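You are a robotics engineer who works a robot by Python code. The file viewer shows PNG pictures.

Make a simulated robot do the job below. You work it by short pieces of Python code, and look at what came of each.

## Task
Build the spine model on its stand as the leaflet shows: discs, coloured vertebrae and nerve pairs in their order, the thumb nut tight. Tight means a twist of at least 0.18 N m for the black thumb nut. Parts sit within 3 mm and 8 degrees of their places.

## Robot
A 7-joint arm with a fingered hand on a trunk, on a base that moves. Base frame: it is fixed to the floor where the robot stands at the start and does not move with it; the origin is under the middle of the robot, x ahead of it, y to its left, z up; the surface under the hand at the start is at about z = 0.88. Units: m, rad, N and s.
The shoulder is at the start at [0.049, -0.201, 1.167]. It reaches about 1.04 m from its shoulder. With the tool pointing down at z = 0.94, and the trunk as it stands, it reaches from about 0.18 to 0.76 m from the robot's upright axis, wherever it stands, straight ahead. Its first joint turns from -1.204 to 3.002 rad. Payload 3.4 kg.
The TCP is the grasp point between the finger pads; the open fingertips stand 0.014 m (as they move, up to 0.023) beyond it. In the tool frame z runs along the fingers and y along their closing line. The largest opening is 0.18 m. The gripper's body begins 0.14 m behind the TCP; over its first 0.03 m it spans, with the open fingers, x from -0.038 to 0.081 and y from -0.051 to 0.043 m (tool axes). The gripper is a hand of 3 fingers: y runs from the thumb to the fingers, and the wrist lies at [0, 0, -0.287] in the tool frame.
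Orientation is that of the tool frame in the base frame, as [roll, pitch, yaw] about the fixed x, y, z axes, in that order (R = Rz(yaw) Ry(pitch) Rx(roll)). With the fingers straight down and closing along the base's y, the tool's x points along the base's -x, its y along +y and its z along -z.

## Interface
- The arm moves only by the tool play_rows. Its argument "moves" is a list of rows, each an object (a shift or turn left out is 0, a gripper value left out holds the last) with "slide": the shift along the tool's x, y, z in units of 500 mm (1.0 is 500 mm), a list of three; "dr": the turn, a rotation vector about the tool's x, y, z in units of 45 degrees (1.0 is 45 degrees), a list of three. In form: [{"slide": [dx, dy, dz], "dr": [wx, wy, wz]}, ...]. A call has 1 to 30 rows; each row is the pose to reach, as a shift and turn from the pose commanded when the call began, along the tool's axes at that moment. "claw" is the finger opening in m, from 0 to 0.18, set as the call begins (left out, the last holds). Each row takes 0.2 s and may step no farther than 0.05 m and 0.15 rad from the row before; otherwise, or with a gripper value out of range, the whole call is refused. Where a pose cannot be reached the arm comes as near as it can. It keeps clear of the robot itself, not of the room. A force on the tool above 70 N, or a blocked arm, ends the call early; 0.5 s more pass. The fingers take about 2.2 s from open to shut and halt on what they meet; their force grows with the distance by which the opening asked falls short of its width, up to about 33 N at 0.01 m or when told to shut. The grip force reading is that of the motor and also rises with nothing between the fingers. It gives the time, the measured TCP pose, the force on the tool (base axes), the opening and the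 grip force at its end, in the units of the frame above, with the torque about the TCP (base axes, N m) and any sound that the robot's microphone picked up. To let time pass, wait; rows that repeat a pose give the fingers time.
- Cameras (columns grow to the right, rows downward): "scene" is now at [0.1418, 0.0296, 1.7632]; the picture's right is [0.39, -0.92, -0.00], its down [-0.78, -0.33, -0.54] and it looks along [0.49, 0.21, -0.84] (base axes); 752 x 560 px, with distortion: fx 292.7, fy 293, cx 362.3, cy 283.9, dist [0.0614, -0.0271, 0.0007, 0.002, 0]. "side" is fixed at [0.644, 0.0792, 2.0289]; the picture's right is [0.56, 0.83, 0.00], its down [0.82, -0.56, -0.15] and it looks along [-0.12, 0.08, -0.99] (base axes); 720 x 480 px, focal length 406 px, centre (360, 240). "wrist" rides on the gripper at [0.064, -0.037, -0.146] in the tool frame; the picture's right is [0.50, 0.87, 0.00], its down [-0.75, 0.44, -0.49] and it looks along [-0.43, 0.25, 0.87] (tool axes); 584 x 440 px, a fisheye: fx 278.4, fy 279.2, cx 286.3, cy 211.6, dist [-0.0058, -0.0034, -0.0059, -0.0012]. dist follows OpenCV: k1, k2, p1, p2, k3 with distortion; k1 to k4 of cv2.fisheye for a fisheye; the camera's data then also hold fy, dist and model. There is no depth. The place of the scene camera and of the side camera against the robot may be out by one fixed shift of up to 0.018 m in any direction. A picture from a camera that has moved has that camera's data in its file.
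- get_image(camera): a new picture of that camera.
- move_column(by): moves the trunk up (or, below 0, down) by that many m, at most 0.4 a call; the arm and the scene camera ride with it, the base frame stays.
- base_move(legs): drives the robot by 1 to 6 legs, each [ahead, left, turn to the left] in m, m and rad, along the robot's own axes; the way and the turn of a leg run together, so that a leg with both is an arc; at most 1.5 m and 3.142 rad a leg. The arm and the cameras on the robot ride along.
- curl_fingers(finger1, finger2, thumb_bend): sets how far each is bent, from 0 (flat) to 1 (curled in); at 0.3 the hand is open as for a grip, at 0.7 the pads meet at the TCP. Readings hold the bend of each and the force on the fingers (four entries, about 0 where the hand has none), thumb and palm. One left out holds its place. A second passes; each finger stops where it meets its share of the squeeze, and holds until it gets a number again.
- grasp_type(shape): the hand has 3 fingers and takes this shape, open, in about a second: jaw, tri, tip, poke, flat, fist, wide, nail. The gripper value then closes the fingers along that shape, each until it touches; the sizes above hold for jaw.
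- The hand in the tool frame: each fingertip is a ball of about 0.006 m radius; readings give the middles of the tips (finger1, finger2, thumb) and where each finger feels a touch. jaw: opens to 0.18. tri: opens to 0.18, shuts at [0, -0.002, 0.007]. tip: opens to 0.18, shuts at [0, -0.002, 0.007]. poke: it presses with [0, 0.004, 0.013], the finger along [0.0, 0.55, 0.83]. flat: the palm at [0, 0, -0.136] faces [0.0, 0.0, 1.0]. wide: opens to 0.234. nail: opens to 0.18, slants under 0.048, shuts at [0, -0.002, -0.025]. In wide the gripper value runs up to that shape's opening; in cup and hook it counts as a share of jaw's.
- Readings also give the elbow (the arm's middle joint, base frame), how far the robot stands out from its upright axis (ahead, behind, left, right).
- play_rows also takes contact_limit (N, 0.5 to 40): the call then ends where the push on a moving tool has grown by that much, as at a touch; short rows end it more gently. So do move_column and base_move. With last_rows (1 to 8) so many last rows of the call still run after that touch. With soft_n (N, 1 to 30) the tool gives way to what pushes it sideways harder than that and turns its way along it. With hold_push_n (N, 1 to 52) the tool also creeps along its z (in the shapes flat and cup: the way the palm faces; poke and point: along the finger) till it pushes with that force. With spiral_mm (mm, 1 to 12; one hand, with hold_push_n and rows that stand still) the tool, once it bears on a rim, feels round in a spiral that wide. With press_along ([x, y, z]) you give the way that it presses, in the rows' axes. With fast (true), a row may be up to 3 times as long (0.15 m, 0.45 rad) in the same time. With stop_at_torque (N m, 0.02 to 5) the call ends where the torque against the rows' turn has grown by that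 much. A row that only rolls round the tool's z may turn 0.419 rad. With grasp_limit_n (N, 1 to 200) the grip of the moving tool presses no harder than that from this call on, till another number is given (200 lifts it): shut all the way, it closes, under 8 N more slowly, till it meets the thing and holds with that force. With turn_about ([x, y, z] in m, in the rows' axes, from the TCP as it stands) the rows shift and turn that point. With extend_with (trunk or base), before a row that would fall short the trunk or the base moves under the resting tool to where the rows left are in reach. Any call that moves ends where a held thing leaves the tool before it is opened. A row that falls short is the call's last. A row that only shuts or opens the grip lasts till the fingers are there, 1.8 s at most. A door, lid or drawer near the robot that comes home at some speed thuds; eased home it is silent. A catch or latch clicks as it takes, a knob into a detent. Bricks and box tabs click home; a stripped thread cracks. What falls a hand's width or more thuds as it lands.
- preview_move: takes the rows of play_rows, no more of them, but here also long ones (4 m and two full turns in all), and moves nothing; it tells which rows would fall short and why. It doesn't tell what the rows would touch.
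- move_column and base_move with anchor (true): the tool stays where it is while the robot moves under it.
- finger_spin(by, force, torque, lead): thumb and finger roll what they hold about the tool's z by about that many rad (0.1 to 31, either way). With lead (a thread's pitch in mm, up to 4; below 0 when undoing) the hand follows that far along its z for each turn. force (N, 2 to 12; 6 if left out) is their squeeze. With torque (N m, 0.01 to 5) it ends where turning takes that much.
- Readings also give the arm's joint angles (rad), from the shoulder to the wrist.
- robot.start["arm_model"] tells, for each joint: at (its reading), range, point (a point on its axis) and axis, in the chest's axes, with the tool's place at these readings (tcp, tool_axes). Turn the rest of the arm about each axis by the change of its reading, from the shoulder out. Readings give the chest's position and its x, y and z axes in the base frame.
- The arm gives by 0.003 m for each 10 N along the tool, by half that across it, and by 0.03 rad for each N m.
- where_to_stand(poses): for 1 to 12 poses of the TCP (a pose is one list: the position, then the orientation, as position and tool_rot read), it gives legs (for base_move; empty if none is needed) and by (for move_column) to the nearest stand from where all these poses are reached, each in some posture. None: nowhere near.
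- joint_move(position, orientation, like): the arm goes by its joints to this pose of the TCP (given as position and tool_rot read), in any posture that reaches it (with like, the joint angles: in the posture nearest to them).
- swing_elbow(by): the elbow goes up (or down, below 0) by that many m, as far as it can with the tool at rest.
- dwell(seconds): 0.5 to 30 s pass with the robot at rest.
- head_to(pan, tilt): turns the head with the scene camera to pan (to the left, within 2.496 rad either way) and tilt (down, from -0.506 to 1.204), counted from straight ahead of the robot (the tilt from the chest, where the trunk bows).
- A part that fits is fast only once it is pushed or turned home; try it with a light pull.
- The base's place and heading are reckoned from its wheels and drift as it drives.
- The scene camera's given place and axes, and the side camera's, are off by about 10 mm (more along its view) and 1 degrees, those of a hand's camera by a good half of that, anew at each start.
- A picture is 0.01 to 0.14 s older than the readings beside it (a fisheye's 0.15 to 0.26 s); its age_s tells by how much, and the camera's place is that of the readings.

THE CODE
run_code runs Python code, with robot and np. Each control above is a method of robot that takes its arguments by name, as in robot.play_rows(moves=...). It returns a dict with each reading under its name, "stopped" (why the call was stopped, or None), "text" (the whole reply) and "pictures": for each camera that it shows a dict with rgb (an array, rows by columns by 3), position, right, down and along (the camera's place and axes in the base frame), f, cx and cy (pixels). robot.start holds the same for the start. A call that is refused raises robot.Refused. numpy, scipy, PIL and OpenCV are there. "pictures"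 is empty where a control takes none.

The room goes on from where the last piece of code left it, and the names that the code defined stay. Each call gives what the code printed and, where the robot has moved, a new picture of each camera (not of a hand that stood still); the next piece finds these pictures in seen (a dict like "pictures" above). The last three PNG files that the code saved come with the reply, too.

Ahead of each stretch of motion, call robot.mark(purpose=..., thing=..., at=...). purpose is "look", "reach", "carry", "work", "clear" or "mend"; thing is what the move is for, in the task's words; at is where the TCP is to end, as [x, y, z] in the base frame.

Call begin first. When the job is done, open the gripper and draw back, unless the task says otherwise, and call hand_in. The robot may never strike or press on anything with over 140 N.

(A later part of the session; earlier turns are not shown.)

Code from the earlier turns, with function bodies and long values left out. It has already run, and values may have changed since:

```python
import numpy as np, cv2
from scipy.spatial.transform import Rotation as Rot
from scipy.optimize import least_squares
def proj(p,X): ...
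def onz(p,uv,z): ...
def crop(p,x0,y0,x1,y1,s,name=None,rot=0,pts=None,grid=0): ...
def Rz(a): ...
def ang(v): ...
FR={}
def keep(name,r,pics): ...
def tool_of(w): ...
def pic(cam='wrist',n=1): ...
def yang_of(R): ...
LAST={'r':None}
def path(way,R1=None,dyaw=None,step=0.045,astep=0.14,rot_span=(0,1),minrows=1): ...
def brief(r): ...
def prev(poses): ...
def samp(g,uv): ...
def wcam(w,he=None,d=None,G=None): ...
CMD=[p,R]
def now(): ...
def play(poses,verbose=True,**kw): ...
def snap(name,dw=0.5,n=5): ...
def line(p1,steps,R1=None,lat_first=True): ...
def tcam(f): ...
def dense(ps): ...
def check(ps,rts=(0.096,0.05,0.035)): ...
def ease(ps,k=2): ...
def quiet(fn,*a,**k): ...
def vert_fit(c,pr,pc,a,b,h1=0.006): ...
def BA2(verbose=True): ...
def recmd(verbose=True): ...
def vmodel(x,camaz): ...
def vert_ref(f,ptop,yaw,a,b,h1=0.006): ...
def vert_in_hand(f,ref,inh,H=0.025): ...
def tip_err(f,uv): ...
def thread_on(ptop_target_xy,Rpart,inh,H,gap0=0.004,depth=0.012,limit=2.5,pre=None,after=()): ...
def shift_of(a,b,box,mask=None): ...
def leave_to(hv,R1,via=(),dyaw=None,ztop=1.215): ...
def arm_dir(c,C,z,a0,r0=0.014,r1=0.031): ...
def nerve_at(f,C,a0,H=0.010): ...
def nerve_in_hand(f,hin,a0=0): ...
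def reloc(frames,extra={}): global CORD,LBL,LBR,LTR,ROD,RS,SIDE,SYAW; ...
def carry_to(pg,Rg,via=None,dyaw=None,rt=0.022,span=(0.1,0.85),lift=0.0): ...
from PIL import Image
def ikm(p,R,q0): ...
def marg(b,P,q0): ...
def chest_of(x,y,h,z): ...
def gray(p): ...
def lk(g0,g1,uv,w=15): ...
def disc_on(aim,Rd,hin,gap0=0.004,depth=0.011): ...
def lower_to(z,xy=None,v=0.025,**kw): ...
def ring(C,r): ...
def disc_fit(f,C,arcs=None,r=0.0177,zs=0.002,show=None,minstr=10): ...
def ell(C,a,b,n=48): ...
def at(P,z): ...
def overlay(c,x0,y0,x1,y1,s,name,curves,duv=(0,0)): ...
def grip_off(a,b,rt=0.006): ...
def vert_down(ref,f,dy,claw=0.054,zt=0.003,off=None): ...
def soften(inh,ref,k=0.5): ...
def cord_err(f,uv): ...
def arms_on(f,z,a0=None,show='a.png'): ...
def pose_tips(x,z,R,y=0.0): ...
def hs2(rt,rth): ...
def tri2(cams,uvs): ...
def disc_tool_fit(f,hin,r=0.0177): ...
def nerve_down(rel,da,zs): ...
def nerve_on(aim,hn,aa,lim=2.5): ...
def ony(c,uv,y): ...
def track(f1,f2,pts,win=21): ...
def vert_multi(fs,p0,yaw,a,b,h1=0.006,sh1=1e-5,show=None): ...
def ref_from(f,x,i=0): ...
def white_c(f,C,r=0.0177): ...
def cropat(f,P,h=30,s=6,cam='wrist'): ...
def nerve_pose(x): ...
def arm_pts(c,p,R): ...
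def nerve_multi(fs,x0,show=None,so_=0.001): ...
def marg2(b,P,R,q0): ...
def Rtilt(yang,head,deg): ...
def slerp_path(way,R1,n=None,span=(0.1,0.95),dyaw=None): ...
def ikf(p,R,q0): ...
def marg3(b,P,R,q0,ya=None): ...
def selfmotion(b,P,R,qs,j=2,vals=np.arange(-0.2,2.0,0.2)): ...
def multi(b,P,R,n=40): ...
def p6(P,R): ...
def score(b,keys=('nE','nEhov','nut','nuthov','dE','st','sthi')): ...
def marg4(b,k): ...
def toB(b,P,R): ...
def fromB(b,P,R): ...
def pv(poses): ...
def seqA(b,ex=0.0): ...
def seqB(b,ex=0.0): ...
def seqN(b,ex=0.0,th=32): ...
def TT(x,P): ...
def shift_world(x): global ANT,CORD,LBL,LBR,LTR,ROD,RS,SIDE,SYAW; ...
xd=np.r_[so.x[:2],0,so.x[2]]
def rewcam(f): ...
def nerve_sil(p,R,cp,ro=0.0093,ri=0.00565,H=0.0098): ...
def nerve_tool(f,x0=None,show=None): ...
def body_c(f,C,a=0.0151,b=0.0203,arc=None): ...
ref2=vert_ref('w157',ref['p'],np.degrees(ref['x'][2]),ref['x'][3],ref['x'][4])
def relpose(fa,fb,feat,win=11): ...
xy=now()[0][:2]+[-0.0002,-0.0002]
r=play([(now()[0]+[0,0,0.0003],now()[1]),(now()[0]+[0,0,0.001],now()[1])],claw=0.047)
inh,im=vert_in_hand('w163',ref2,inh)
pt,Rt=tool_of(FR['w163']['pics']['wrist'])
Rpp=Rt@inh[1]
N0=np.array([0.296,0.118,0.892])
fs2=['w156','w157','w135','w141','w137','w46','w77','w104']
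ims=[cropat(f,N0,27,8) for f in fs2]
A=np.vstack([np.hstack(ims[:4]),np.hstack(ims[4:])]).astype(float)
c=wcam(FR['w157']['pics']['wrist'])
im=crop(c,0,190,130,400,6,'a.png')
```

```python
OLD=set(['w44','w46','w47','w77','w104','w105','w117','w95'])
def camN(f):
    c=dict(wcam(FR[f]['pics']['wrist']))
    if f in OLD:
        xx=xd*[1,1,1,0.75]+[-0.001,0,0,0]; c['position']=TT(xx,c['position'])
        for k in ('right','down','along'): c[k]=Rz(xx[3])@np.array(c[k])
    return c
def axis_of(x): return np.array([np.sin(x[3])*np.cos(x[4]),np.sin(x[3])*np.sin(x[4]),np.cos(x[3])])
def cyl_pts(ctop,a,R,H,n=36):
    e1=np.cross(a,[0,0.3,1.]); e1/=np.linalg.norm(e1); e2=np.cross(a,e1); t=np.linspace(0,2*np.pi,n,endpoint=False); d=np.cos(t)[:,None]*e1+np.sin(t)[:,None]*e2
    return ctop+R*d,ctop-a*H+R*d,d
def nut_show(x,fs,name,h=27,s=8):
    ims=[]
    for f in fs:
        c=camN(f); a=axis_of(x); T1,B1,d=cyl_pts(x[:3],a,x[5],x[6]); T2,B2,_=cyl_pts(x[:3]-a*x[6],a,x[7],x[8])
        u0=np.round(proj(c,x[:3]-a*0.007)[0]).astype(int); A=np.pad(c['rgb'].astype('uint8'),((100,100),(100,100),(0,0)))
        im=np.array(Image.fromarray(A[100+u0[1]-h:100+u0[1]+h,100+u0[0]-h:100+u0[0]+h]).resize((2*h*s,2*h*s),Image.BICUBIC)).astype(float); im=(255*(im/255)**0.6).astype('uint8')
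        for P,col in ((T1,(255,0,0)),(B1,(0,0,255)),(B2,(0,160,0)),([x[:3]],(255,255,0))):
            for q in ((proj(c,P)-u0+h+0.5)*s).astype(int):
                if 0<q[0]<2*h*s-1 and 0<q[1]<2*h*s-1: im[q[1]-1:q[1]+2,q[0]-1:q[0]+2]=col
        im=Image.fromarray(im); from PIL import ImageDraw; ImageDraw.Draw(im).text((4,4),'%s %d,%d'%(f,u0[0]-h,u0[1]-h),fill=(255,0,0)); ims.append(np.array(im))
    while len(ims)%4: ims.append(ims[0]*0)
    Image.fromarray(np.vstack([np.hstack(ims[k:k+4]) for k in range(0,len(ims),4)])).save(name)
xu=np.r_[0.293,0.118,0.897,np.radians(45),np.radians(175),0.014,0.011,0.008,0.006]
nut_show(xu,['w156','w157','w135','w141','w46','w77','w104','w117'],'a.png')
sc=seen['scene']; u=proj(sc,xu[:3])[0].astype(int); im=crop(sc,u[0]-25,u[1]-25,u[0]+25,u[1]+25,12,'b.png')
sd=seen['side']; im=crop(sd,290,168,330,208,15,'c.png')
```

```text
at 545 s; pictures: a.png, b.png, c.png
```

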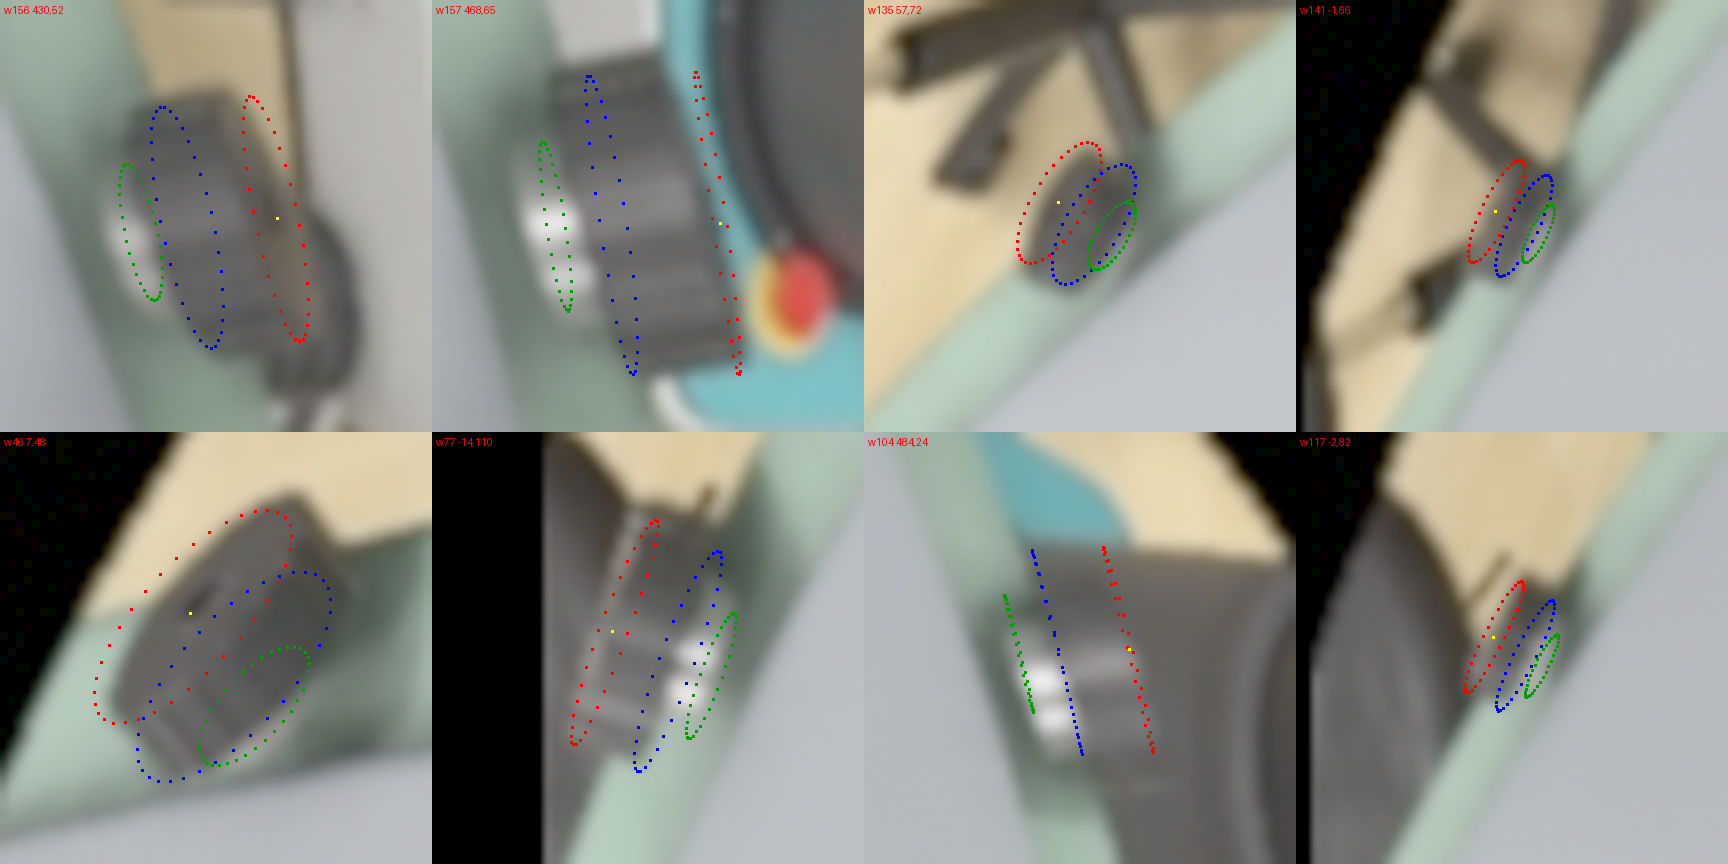

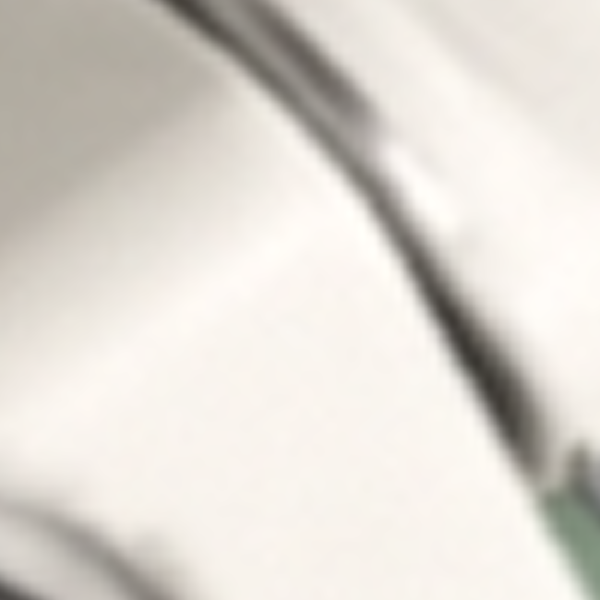

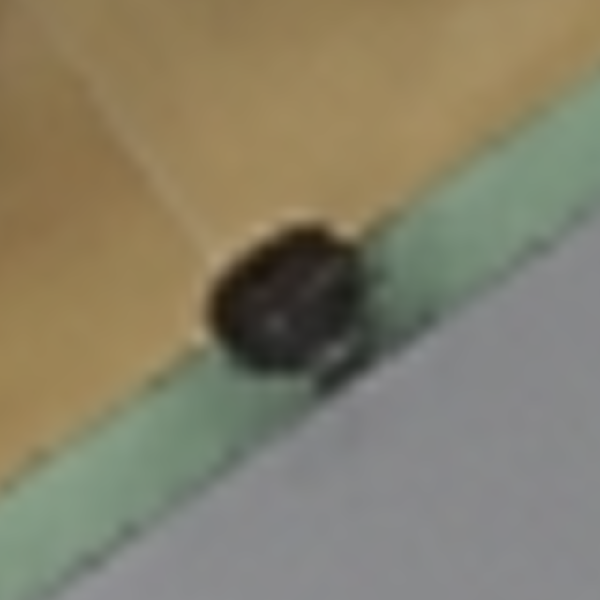

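```python
from scipy.spatial import ConvexHull
def nut_outline(c,x,o):
    a=axis_of(x); T1,B1,d=cyl_pts(x[:3]+o,a,x[5],x[6],72); P=np.r_[T1,B1]; u=proj(c,P); h=ConvexHull(u).vertices
    out=[]
    for i,j in zip(h,np.roll(h,-1)):
        L=np.linalg.norm(u[j]-u[i]); n=max(1,int(L/1.3)); t=(u[j]-u[i])/L
        for k in range(n): out.append((i,j,(k+0.5)/n,np.array([t[1],-t[0]])))
    return out
def nut_P(x,o,out):
    a=axis_of(x); T1,B1,d=cyl_pts(x[:3]+o,a,x[5],x[6],72); P=np.r_[T1,B1]; I=np.array([k[0] for k in out]); J=np.array([k[1] for k in out]); w=np.array([k[2] for k in out])[:,None]
    return P[I]*(1-w)+P[J]*w
def nut_fit(fs,x0,so_=0.0012,holes={},fixdim=False,it=7):
    cs=[camN(f) for f in fs]; n=len(fs); x=np.r_[x0[:9],np.zeros(3*n)]
    for k in range(it):
        M=[]
        for i,c in enumerate(cs):
            o=x[9+3*i:12+3*i]; out=nut_outline(c,x,o); u=proj(c,nut_P(x,o,out)); N=np.array([k_[3] for k_ in out]); g=c['rgb'].astype(float).mean(2); sp=4 if k<3 else 2
            s=np.linspace(-sp,sp,41); tg_=[]; w=[]
            for ui,ni in zip(u,N):
                y=samp(g,ui+s[:,None]*ni); gr=np.gradient(y,s); j=gr.argmax(); ww=np.clip(gr-0.5*gr[j],0,None); tg_.append(ui+ni*(ww*s).sum()/max(ww.sum(),1e-9)); w.append(float(gr[j]>9 and y[:8].mean()<75 and 2<j<38))
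            M.append((out,np.array(tg_),N,np.array(w)))
        def fun(y):
            o=[]
            for i,(c,(out,tg_,N,w)) in enumerate(zip(cs,M)):
                of=y[9+3*i:12+3*i]; o.append(w*((proj(c,nut_P(y,of,out))-tg_)*N).sum(1)/0.4)
                if fs[i] in holes: o.append((proj(c,y[:3]+of)[0]-holes[fs[i]])/0.25)
            o=np.concatenate(o); o=np.sign(o)*np.sqrt(np.log1p(o*o))
            return np.r_[o,y[9:]/so_,(y[7:9]-x0[7:9])/1e-5,(y[5:7]-x0[5:7])/(1e-5 if fixdim else 0.01)]
        so=least_squares(fun,x,x_scale=np.r_[[1e-3]*3,0.05,0.05,[1e-3]*(4+3*n)]); x=so.x
    a=axis_of(x); low=x[2]-a[2]*x[6]-x[5]*np.sin(x[3])
    print('top',x[:3],'tilt %.1f head %.1f'%tuple(np.degrees(x[3:5])),'R %.1f H %.1f'%tuple(x[5:7]*1e3),'lowest %.4f'%low,'offs',np.round(x[9:]*1e3,1),'n',[int(m[3].sum()) for m in M],'cost %.0f'%so.cost); return x
xu[:3]=[0.2955,0.1175,0.896]
fsn=['w156','w157','w135','w46','w44','w77','w141']
xv=nut_fit(fsn,xu,holes={'w46':np.array([7+200/8-.5,48+165/8-.5])})
nut_show(xv,['w156','w157','w135','w141','w46','w77','w104','w117'],'a.png')
```

```text
top [0.2928 0.1168 0.8955] tilt 46.2 head 187.2 R 15.1 H 11.4 lowest 0.8767 offs [ 0.6  0.2  0.4  0.6 -0.4  0.1  1.6 -1.7 -0.1 -0.7  1.3 -0.8 -0.8  1.2 -0.4 -1.3  0.8 -0.2  0.  -1.4  1. ] n [62, 82, 68, 70, 68, 33, 48] cost 72
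at 545 s; pictures: a.png
```

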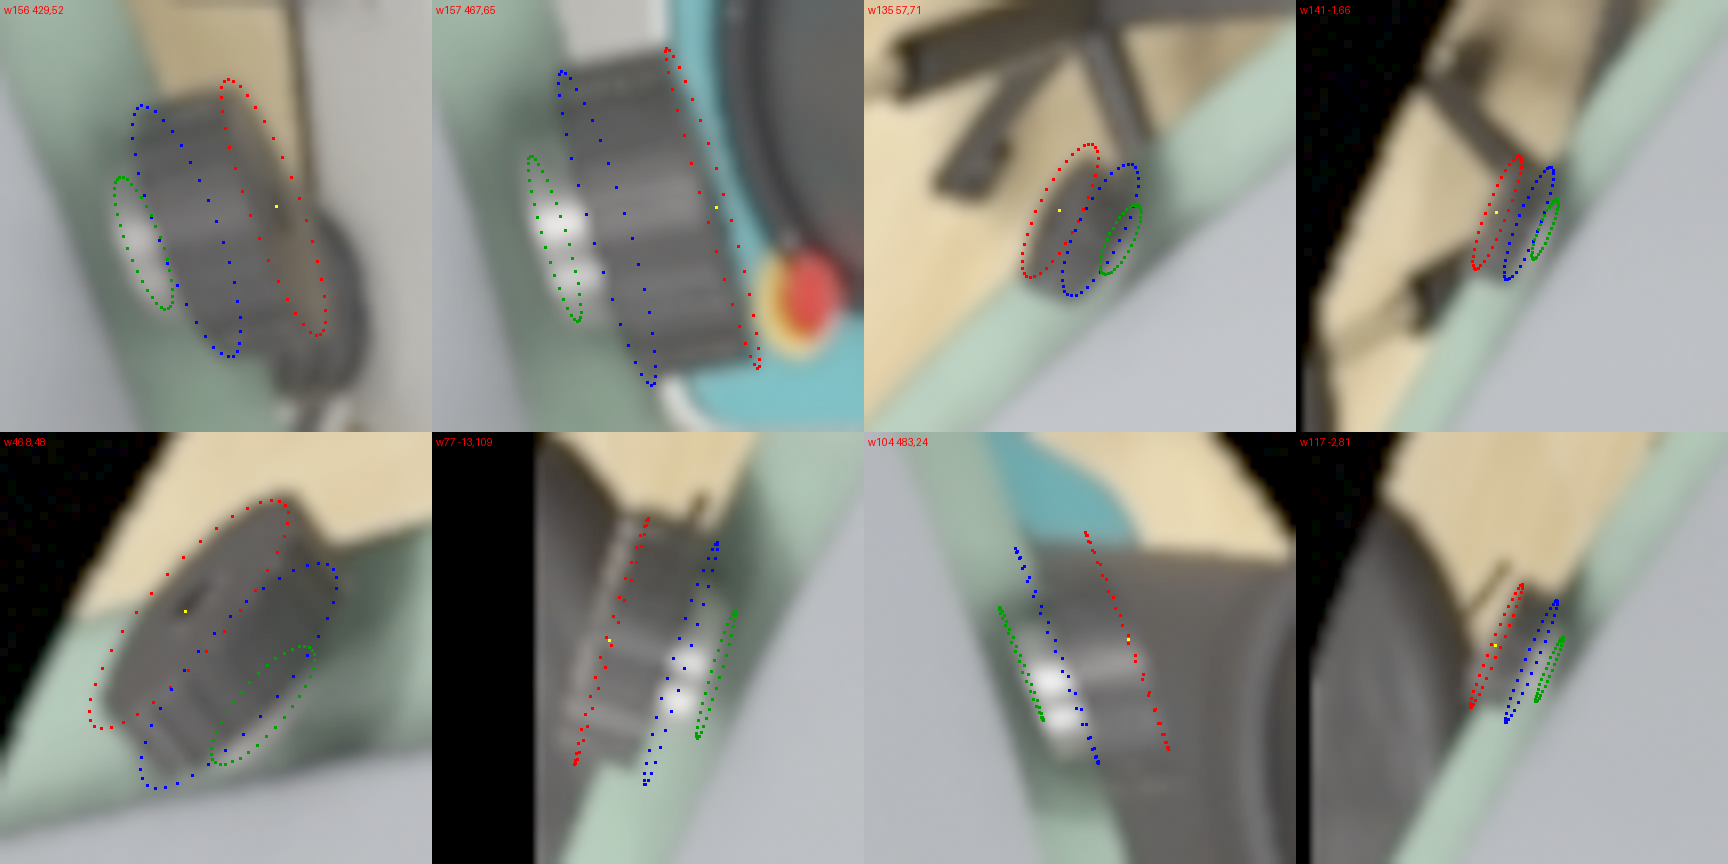

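```python
for f,uvs in (('w156',[(429+128/8,52+10/8),(429+160/8,52+95/8),(429+265/8,52+420/8)]),('w157',[(467+(548-432)/8,65+10/8),(467+(690-432)/8,65+425/8)]),('w137',[(327,60),(331,120),(333,230),(332,300)])):
    c=camN(f); print(f,[np.round(onz(c,uv,0.880)[:2],4) for uv in uvs])
c=camN('w137'); print('mat edge',[np.round(onz(c,uv,0.8875)[:2],4) for uv in ((283,20),(287,80),(290,150))])
aN=axis_of(np.r_[0,0,0,np.radians(45),np.radians(185)]); topN=np.array([0.2955,0.1165,0.8985])
for ya in (-55,65,185):
  for th in (45,):
    Rg=Rtilt(ya,185,th); z=Rg[:,2]; gN=topN-z*0.003; hv=gN-z*0.04
    p0,R0=now(); keepc=now(); up=[(np.array([p0[0],p0[1],zz]),R0) for zz in (1.185,1.215)]; CMD[0]=up[-1][0]
    for via in ([[0.53,0.44,1.21],[0.40,0.24,1.05],hv-z*0.02+[0.015,0.005,0.01]],):
        ps=ease(path(via+[hv],Rg,dyaw=ya-yang_of(R0),rot_span=(0.05,0.93),step=0.047,astep=0.145))
    CMD[0],CMD[1]=keepc
    allp=up+ps+[(gN-z*0.02,Rg),(gN,Rg)]
    if len(allp)>30: allp=allp[:2]+allp[2:-3:2]+allp[-3:]
    print(ya,th,len(ps),pv(allp)[:220]); print('    ',marg3((-0.2506,0.3091,1.266,1.408),gN,Rg,np.array([-0.9,0.6,1.0,2.0,1.0,-1.2,1.5])))
```

```text
w156 [array([0.2938, 0.0938]), array([0.2937, 0.1044]), array([0.2937, 0.1464])]
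w157 [array([0.2954, 0.0989]), array([0.2894, 0.1445])]
w137 [array([0.2856, 0.1904]), array([0.2838, 0.234 ]), array([0.2815, 0.3086]), array([0.2797, 0.3621])]
mat edge [array([0.3157, 0.1542]), array([0.3127, 0.2045]), array([0.3106, 0.2544])]
-55 45 17 every row is in reach
     (np.float64(0.08876761932021665), 2, array([-1.0492, -0.3127,  0.6881,  2.2624, -0.0568, -0.6074,  1.7933]))
65 45 17 every row is in reach
     (np.float64(0.08863888509013318), 2, array([-1.049 , -0.3128,  0.688 ,  2.2623, -0.0572, -0.6074, -0.301 ]))
185 45 31 would fall short: row 15, 16, 17, 18, 19, 20 (row 15: the arm would meet the robot's body; short by 0.017 m and 0.122 rad; another posture of the arm reaches the last pose; with extend_with the robot looks for a place fr
     (np.float64(0.08861460598467952), 2, array([-1.0492, -0.3128,  0.688 ,  2.2622, -0.0571, -0.6071,  3.8878]))
at 545 s; pictures: scene, wrist, side
```

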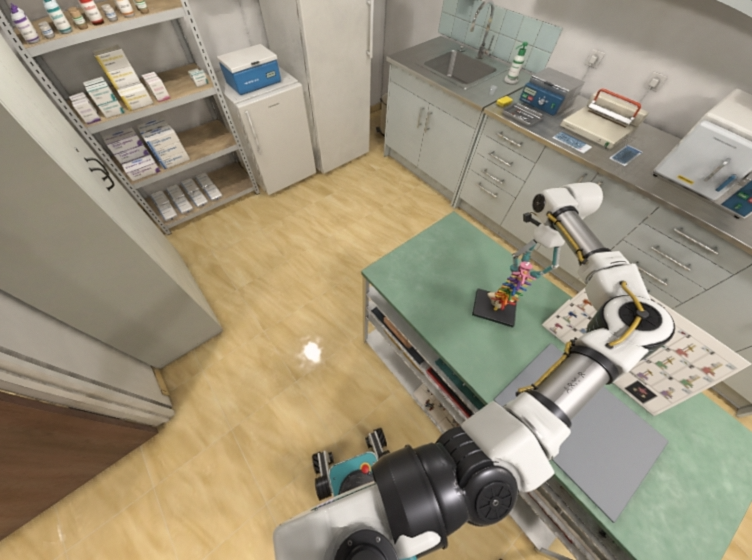

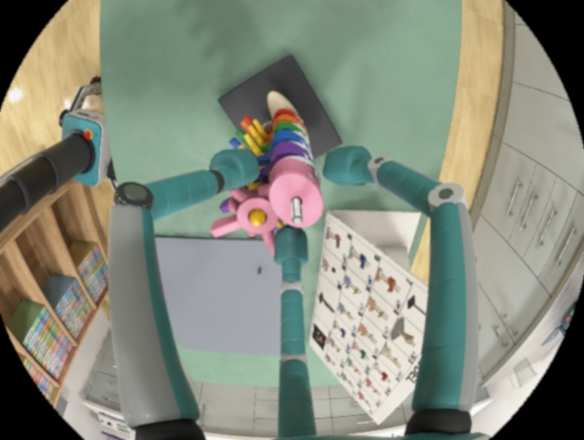

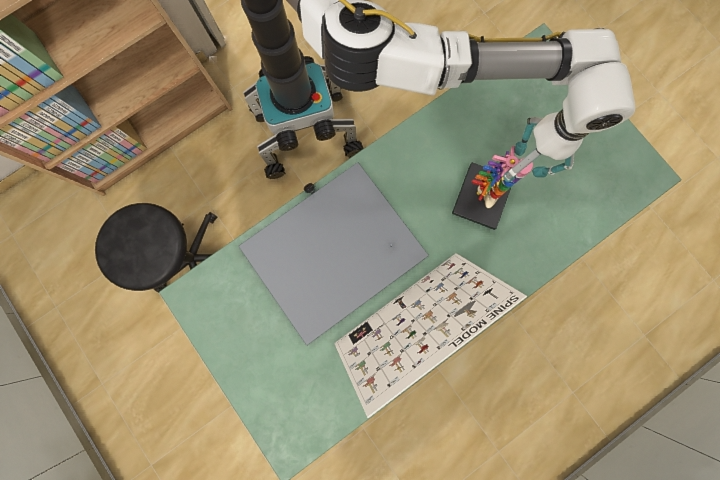

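```python
p0,R0=now()
robot.mark(purpose='clear',thing='pink vertebra',at=[0.53,0.44,1.225])
ps=ease([(np.array([p0[0],p0[1],zz]),R0) for zz in (1.185,)]+[(np.array(P),R0) for P in ([p0[0]-0.003,p0[1]-0.003,1.215],[0.575,0.497,1.232],[0.548,0.465,1.232],[0.53,0.44,1.225])])
t=prev(ps); assert 'every row' in t; check(ps,(0.029,))
r=play(ps)
robot.mark(purpose='reach',thing='thumb nut',at=[float(v) for v in topN])
r=robot.grasp_type(shape='tip'); LAST['r']=r; brief(r); print(r['fingertips'],r['shape']); recmd()
Rg=Rtilt(-55,185,45); z=Rg[:,2]; gN=topN-z*0.003; hv=gN-z*0.042
ps=ease(path([[0.41,0.25,1.06],hv-z*0.018+[0.015,0.008,0.012],hv],Rg,dyaw=-55-yang_of(R0),rot_span=(0.03,0.93),step=0.045,astep=0.14))
t=prev(ps+[(gN-z*0.02,Rg),(gN,Rg)]); print(len(ps),t.split('\n')[0]); check(ps,(0.096,))
```

```text
r 0.029 stand 0.015 leaf 0.2459
t 547.0 stop: None | p [0.5299 0.439  1.2249] yang -26.4 z [-0.0008 -0.0119 -0.9999] F [0.4, -0.6, 0.8] M [-0.04, -0.01, 0.01] gap 0.047 ff 0.1 [0.1, 0.0, 0.0, 0.1, 0.0, 0.0] q [-0.375, 1.468, 0.773, 1.62, 1.477, -1.979, 1.695]
t 547.9 stop: None | p [0.5299 0.4392 1.2248] yang -26.4 z [-0.0008 -0.0119 -0.9999] F [0.6, -0.2, 0.1] M [0.0, 0.01, 0.01] gap 0.1799 ff 0.1 [0.0, 0.0, 0.0, 0.1, 0.0, 0.0] q [-0.375, 1.468, 0.773, 1.618, 1.477, -1.979, 1.695]
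[[0.0834, 0.0479, 0.0079], [-0.0825, 0.0472, 0.0079], [0.0, -0.0963, 0.008]] tip
   cmd now [0.5301 0.4398 1.2246] moved by [ 0.096  -0.1855 -0.3535] [ 0.1068 -0.1599  0.0523] fit 0.91
15 every row is in reach
 r 0.096 stand 0.04 leaf 0.2397
at 548 s; pictures: scene, wrist, side
```

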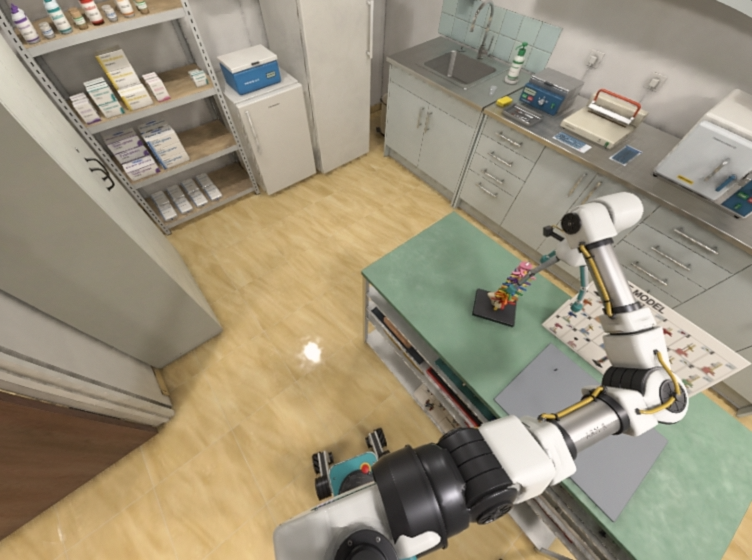

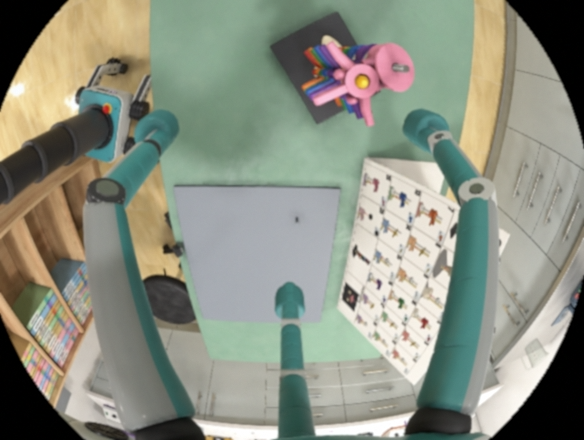

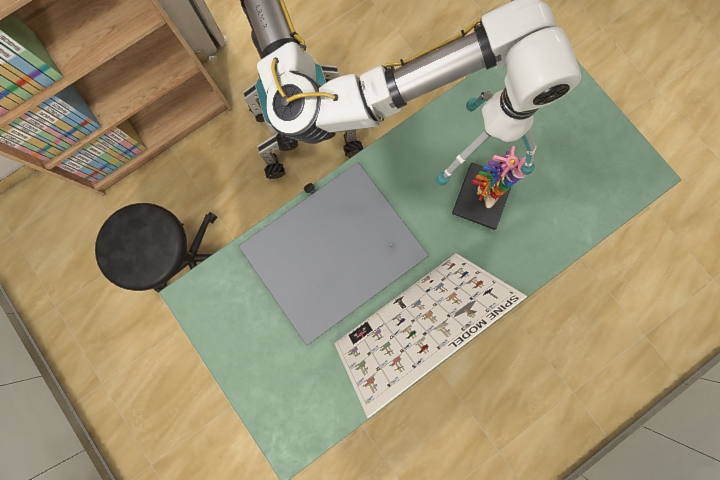

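```python
keep('w164',LAST['r'],{'wrist':pic('wrist',5)}); FR['w164']['cmd']=now()
r=play(ps,claw=0.046,grasp_limit_n=200); print(r['fingertips'],r['elbow'])
c=snap('w165')
u0=proj(c,topN)[0].astype(int); A=c['rgb'][u0[1]-50:u0[1]+50,u0[0]-55:u0[0]+55].astype(float)
Image.fromarray((255*(A/255)**0.6).astype('uint8')).resize((990,900),Image.BICUBIC).save('a.png'); print(u0)
```

```text
t 553.1 stop: None | p [0.2642 0.1136 0.9307] yang -62.8 z [ 0.7044  0.0569 -0.7076] F [0.1, 0.9, -0.7] M [0.01, 0.02, -0.01] gap 0.0449 ff 0.0 [0.1, 0.1, 0.1, 0.0, 0.0, 0.1] q [0.651, 0.04, 2.417, 2.457, 0.342, -1.789, -0.253]
[[0.0251, 0.015, 0.0077], [-0.025, 0.0148, 0.0077], [0.0001, -0.0293, 0.0082]] [0.0456, 0.4586, 1.0826]
w165 cam-cmd [ 1.7008 -0.1338 -0.3353] [-6.3149  0.8026 -1.3327] read-cmd [ 0.5987 -0.0267  0.4802] ['mean force: [0.02, -0.45, 0.12]']
[287 173]
at 554 s; pictures: scene, wrist, side, a.png
```

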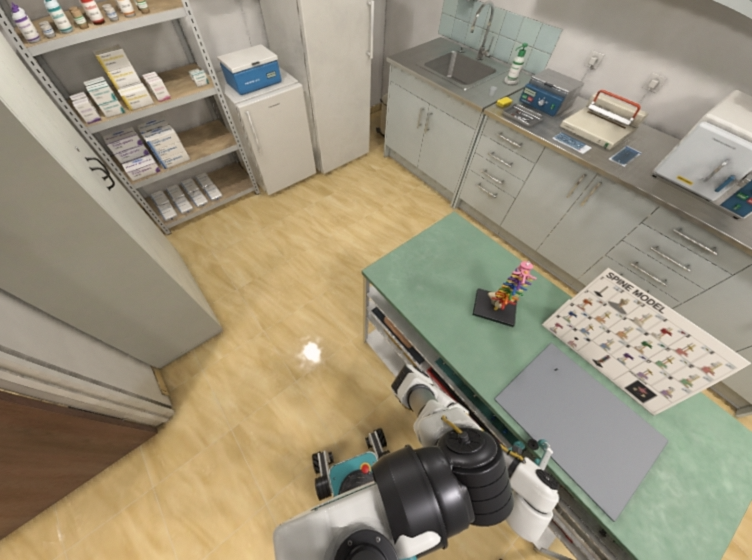

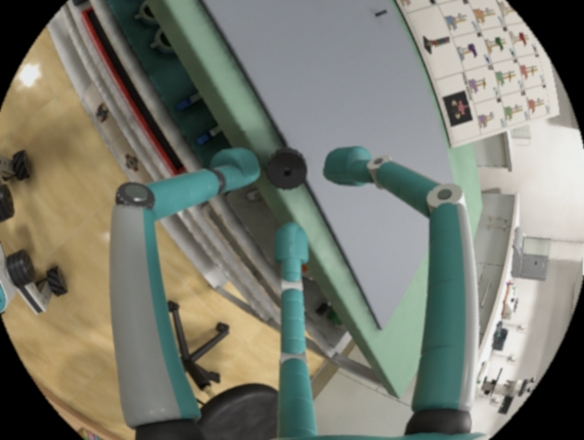

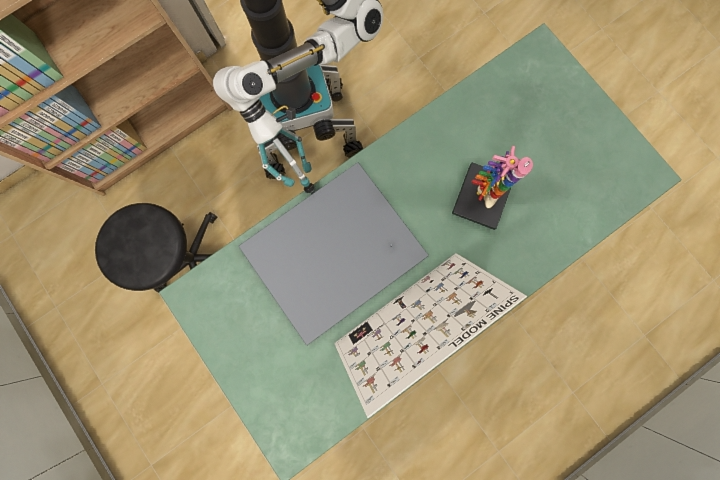

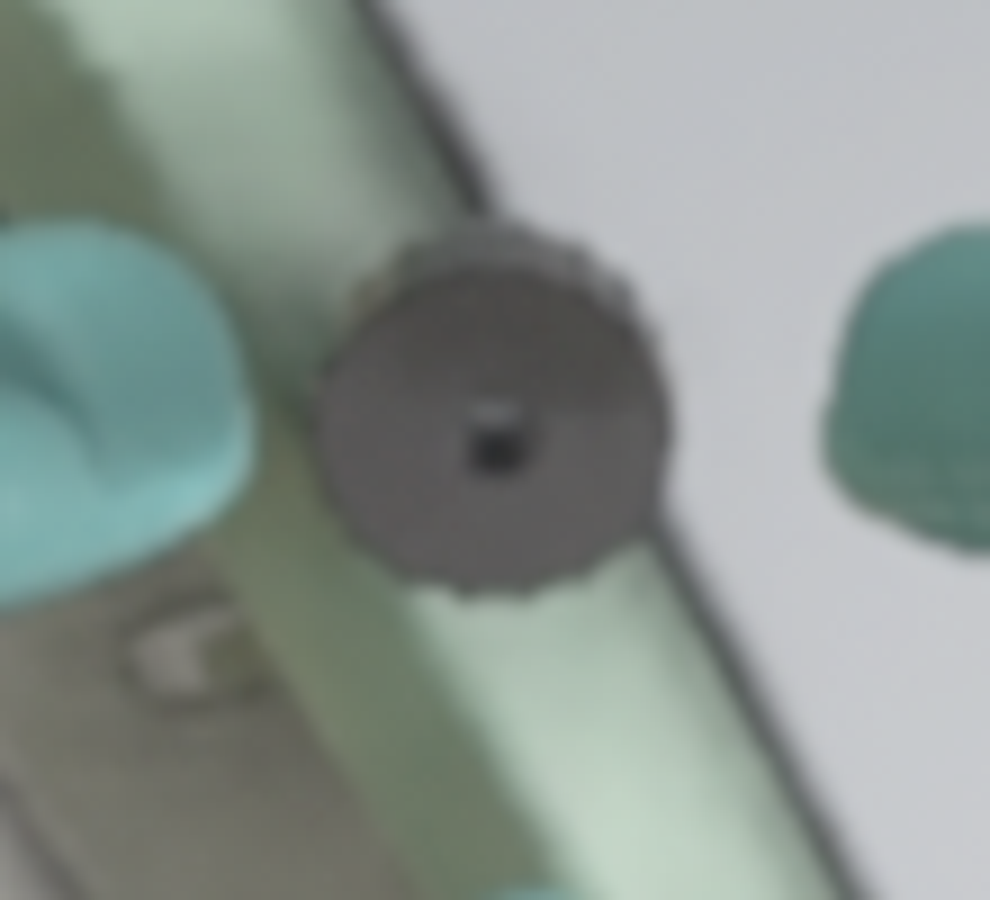

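```python
hole165=np.array([287-55+496/9-.5,173-50+436/9-.5])
x0_=np.r_[topN,np.radians([45,185]),0.015,0.0112,0.009,0.006]
xv2=nut_fit(['w165','w156','w157','w135','w46','w44'],x0_,so_=0.002,holes={'w165':hole165,'w46':np.array([7+200/8-.5,48+165/8-.5])})
pt,Rt=tool_of(FR['w165']['pics']['wrist']); P=xv2[:3]+xv2[9:12]; print('top in tool',Rt.T@(P-pt)*1e3,'axis in tool',Rt.T@axis_of(xv2),'top',P)
xs=xv2.copy(); xs[:3]=P; nut_show(xs,['w165'],'a.png',30,14)
c=wcam(FR['w165']['pics']['wrist'])
for zz in (0.897,0.8985,0.900): Q=onz(c,hole165,zz); print(zz,Q,Rt.T@(Q-pt)*1e3)
print('edge',[np.round(onz(c,(287-55+u/9-.5,173-50+v/9-.5),0.880)[:2],4) for u,v in ((110,90),(165,200),(420,630),(565,870))])
print('mat edge',[np.round(onz(c,(287-55+u/9-.5,173-50+v/9-.5),0.8875)[:2],4) for u,v in ((385,10),(495,195),(680,525),(870,880))])
```

```text
top [0.2938 0.1175 0.8966] tilt 46.0 head 186.8 R 15.0 H 11.4 lowest 0.8780 offs [ 1.6  0.8  1.5  0.5 -0.9  0.6  0.7 -1.6  0.2  0.7 -2.4 -1.3 -1.7  2.1 -0.7 -1.8  2.  -0.3] n [50, 62, 82, 69, 70, 68] cost 57
top in tool [ 0.2288 -2.5241 43.9184] axis in tool [-0.0298  0.0153 -0.9994] top [0.2955 0.1183 0.8981]
0.897 [0.2965 0.1181 0.897 ] [ 0.0222 -2.3103 45.4348]
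0.8985 [0.2954 0.1186 0.8985] [ 0.6151 -2.6775 43.6398]
0.9 [0.2943 0.1191 0.9   ] [ 1.2079 -3.0448 41.8448]
edge [array([0.2902, 0.1576]), array([0.2898, 0.1472]), array([0.2915, 0.1022]), array([0.2929, 0.0742])]
mat edge [array([0.314 , 0.1519]), array([0.3155, 0.1325]), array([0.3175, 0.0965]), array([0.3196, 0.053 ])]
at 554 s; pictures: none, as the robot has not moved
```

```python
p0,R0=now(); at_=Rt.T@axis_of(xv2); w_=np.cross([0,0,-1.],at_)*0.7; R1=R0@Rot.from_rotvec(w_).as_matrix()
topc=p0+R0@np.array([0.0004,-0.0026,0.0439]); tgt=topc-R1@np.array([-0.0004,-0.0002,0.019])
ps=[(p0+(tgt-p0)*k+(1-k)*k*0,R0@Rot.from_rotvec(w_*min(1,k*1.5)).as_matrix()) for k in (0.25,0.6,0.88,1)]
t=prev(ps+[(tgt+R1[:,2]*0.016,R1)]); assert 'every row' in t,t
r=play(ps,claw=0.042)
c=snap('w166',0); pt,Rt=tool_of(FR['w166']['pics']['wrist'])
def nut_tool(f,x0,R=0.0149,H=0.0113,show=None,zprior=None,mask_fingers=True):
    """nut in the tool frame from one wrist picture: top centre (3) and tilt (2)"""
    q=tcam(f); x=np.array(x0,float); g=q['rgb'].astype(float).mean(2); rgb=q['rgb'].astype(float)
    t=np.linspace(0,2*np.pi,90,endpoint=False); d=np.c_[np.cos(t),np.sin(t),0*t]
    def mdl(x):
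        Q=Rot.from_rotvec([x[3],x[4],0]).as_matrix(); return np.r_[x[:3]+R*d@Q.T,x[:3]+(R*d+[0,0,H])@Q.T]
    for k in range(7):
        P=mdl(x); u=proj(q,P); h=ConvexHull(u).vertices; h=h[np.abs(np.diff(np.r_[h,h[0]]))==1]; tn=u[(h+1)%90+90*(h//90)]-u[(h-1)%90+90*(h//90)]; tn/=np.linalg.norm(tn,axis=1)[:,None]
        N=np.c_[tn[:,1],-tn[:,0]]; N*=np.sign(((u[h]-u.mean(0))*N).sum(1))[:,None]; sp=4 if k<3 else 2.5; s=np.linspace(-sp,sp,41); tg_=[];w=[]
        for ui,ni in zip(u[h],N):
            y=samp(g,ui+s[:,None]*ni); gr=np.gradient(y,s); j=gr.argmax(); ww=np.clip(gr-0.5*gr[j],0,None); tg_.append(ui+ni*(ww*s).sum()/max(ww.sum(),1e-9))
            o=ui+ni*2.5; col=rgb[int(round(o[1])),int(round(o[0]))]; teal=(col[2]>col[0]*1.25)
            w.append(float(gr[j]>7 and 2<j<38 and not (mask_fingers and teal)))
        tg_=np.array(tg_); w=np.array(w)
        def fun(y): return np.r_[w*((proj(q,mdl(y))[h]-tg_)*N).sum(1)/0.35,[] if zprior is None else (y[2]-zprior[0])/zprior[1]]
        so=least_squares(fun,x,loss='soft_l1',x_scale=[1e-3]*3+[0.05]*2); x=so.x
    sd=np.sqrt(np.diag(np.linalg.inv(so.jac.T@so.jac+1e-6*np.eye(5))))
    print(f,'top',x[:3]*1e3,'tilt',np.degrees(x[3:]),'sd',sd[:3]*1e3,np.degrees(sd[3:]),'n',w.sum())
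    if show:
        u0=proj(q,x[:3])[0].astype(int); hh=50; s_=9; A=q['rgb'][u0[1]-hh:u0[1]+hh,u0[0]-hh:u0[0]+hh].astype(float)
        im=np.array(Image.fromarray((255*(A/255)**0.6).astype('uint8')).resize((2*hh*s_,2*hh*s_),Image.BICUBIC)); P=mdl(x)
        for U,col in ((proj(q,P[:90]),(255,0,0)),(proj(q,P)[h][w>0],(0,0,255)),(proj(q,[x[:3]]),(255,255,0))):
            for a in ((U-u0+hh+0.5)*s_).astype(int): im[a[1]-1:a[1]+2,a[0]-1:a[0]+2]=col
        Image.fromarray(im).save(show)
    return x
xa=nut_tool('w165',[0.0004,-0.0026,0.0439,0,0],zprior=(0.0439,0.001))
xb=nut_tool('w166',[-0.0004,-0.0002,0.019,0,0],zprior=(0.019,0.001),show='a.png')
```

```text
t 554.9 stop: None | p [0.2804 0.1166 0.9111] yang -62.3 z [ 0.71    0.0833 -0.6993] F [-0.2, -0.2, 0.0] M [-0.02, -0.01, 0.0] gap 0.0417 ff 0.0 [0.1, 0.0, 0.1, 0.0, 0.1, 0.1] q [0.581, -0.061, 2.353, 2.393, 0.408, -1.682, -0.152]
w166 cam-cmd [ 1.2634 -0.7306 -1.2068] [-0.6884  3.1539 -0.8475] read-cmd [-0.2298 -0.7103 -1.084 ] []
w165 top [ 0.4958 -2.5813 43.2991] tilt [1.4156 0.7201] sd [0.5267 0.4124 0.6137] [2.9074 3.2686] n 65.0
w166 top [-0.5948  0.5191 19.3272] tilt [1.6929 1.9025] sd [0.2802 0.2299 0.492 ] [2.0637 2.4755] n 60.0
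at 555 s; pictures: scene, wrist, side, a.png
```

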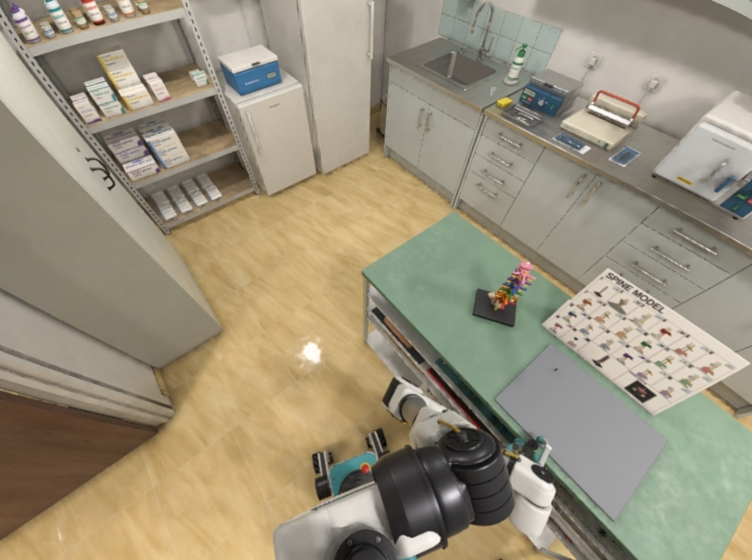

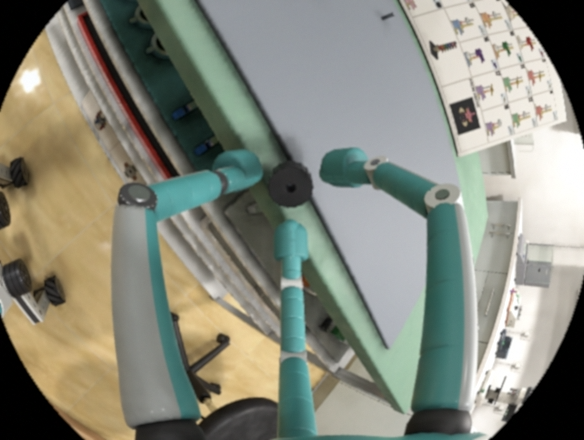

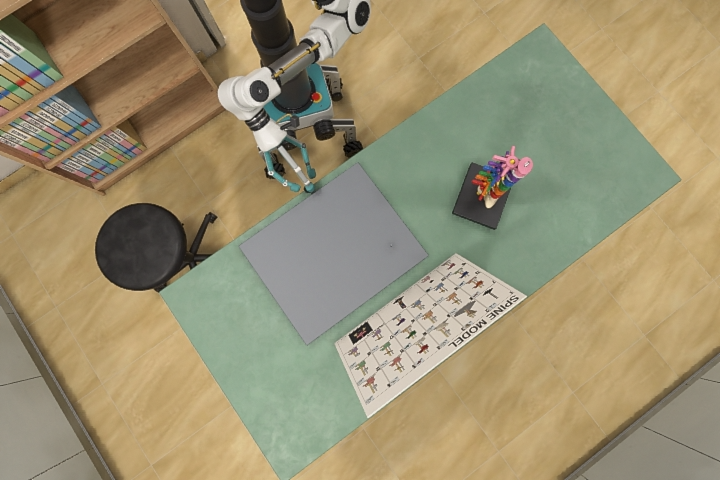

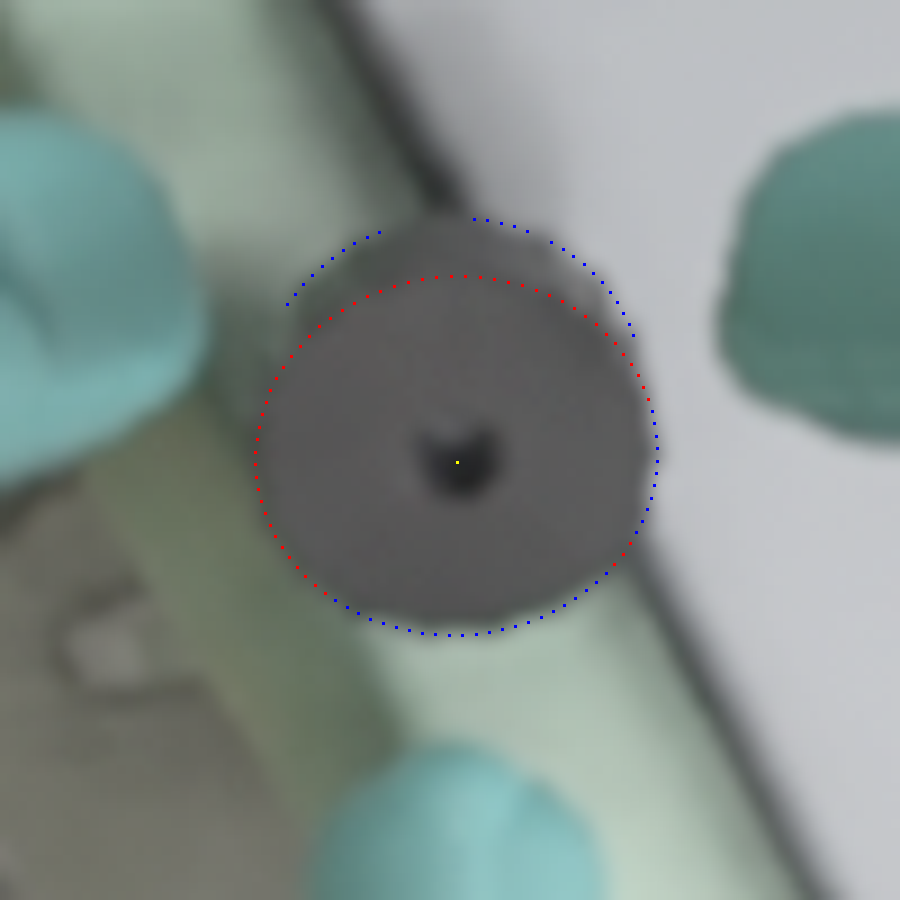

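```python
p0,R0=now(); d=R0@np.array([-0.0001,0.0006,0.0]); z=R0[:,2]
ps=[(p0+d+z*s,R0) for s in np.cumsum([0.002,0.003,0.003,0.0022,0.0015,0.0012,0.0012,0.001])]
assert 'every row' in prev(ps)
r=play(ps,claw=0.038,contact_limit=2.2,grasp_limit_n=5)
c=snap('w167',0); pt,Rt=tool_of(FR['w167']['pics']['wrist'])
zt=0.0193-(now()[0]-p0)@z
xc=nut_tool('w167',[-0.0004,-0.0002,zt,0,0],zprior=(zt,0.001),show='a.png'); print(zt,r['fingertips'])
```

```text
t 556.9 stop: None | p [0.2923 0.1169 0.9024] yang -62.4 z [ 0.7114  0.0821 -0.698 ] F [-0.2, 0.5, 0.1] M [-0.01, -0.01, 0.0] gap 0.0385 ff 0.1 [0.0, 0.0, 0.0, 0.0, 0.1, 0.0] q [0.546, -0.105, 2.3, 2.36, 0.417, -1.618, -0.101]
w167 cam-cmd [ 1.074  -2.4463  0.0781] [-0.3102  3.0124  1.7556] read-cmd [ 0.7212 -1.0958  0.6097] []
w167 top [-0.81    0.1494  4.9465] tilt [-2.5477 -2.3021] sd [0.5901 0.4866 0.6811] [2.8652 3.3181] n 48.0
0.004199999999999976 [[0.0216, 0.0118, 0.0069], [-0.0222, 0.0124, 0.0071], [-0.0005, -0.0262, 0.007]]
at 557 s; pictures: scene, wrist, side, a.png
```

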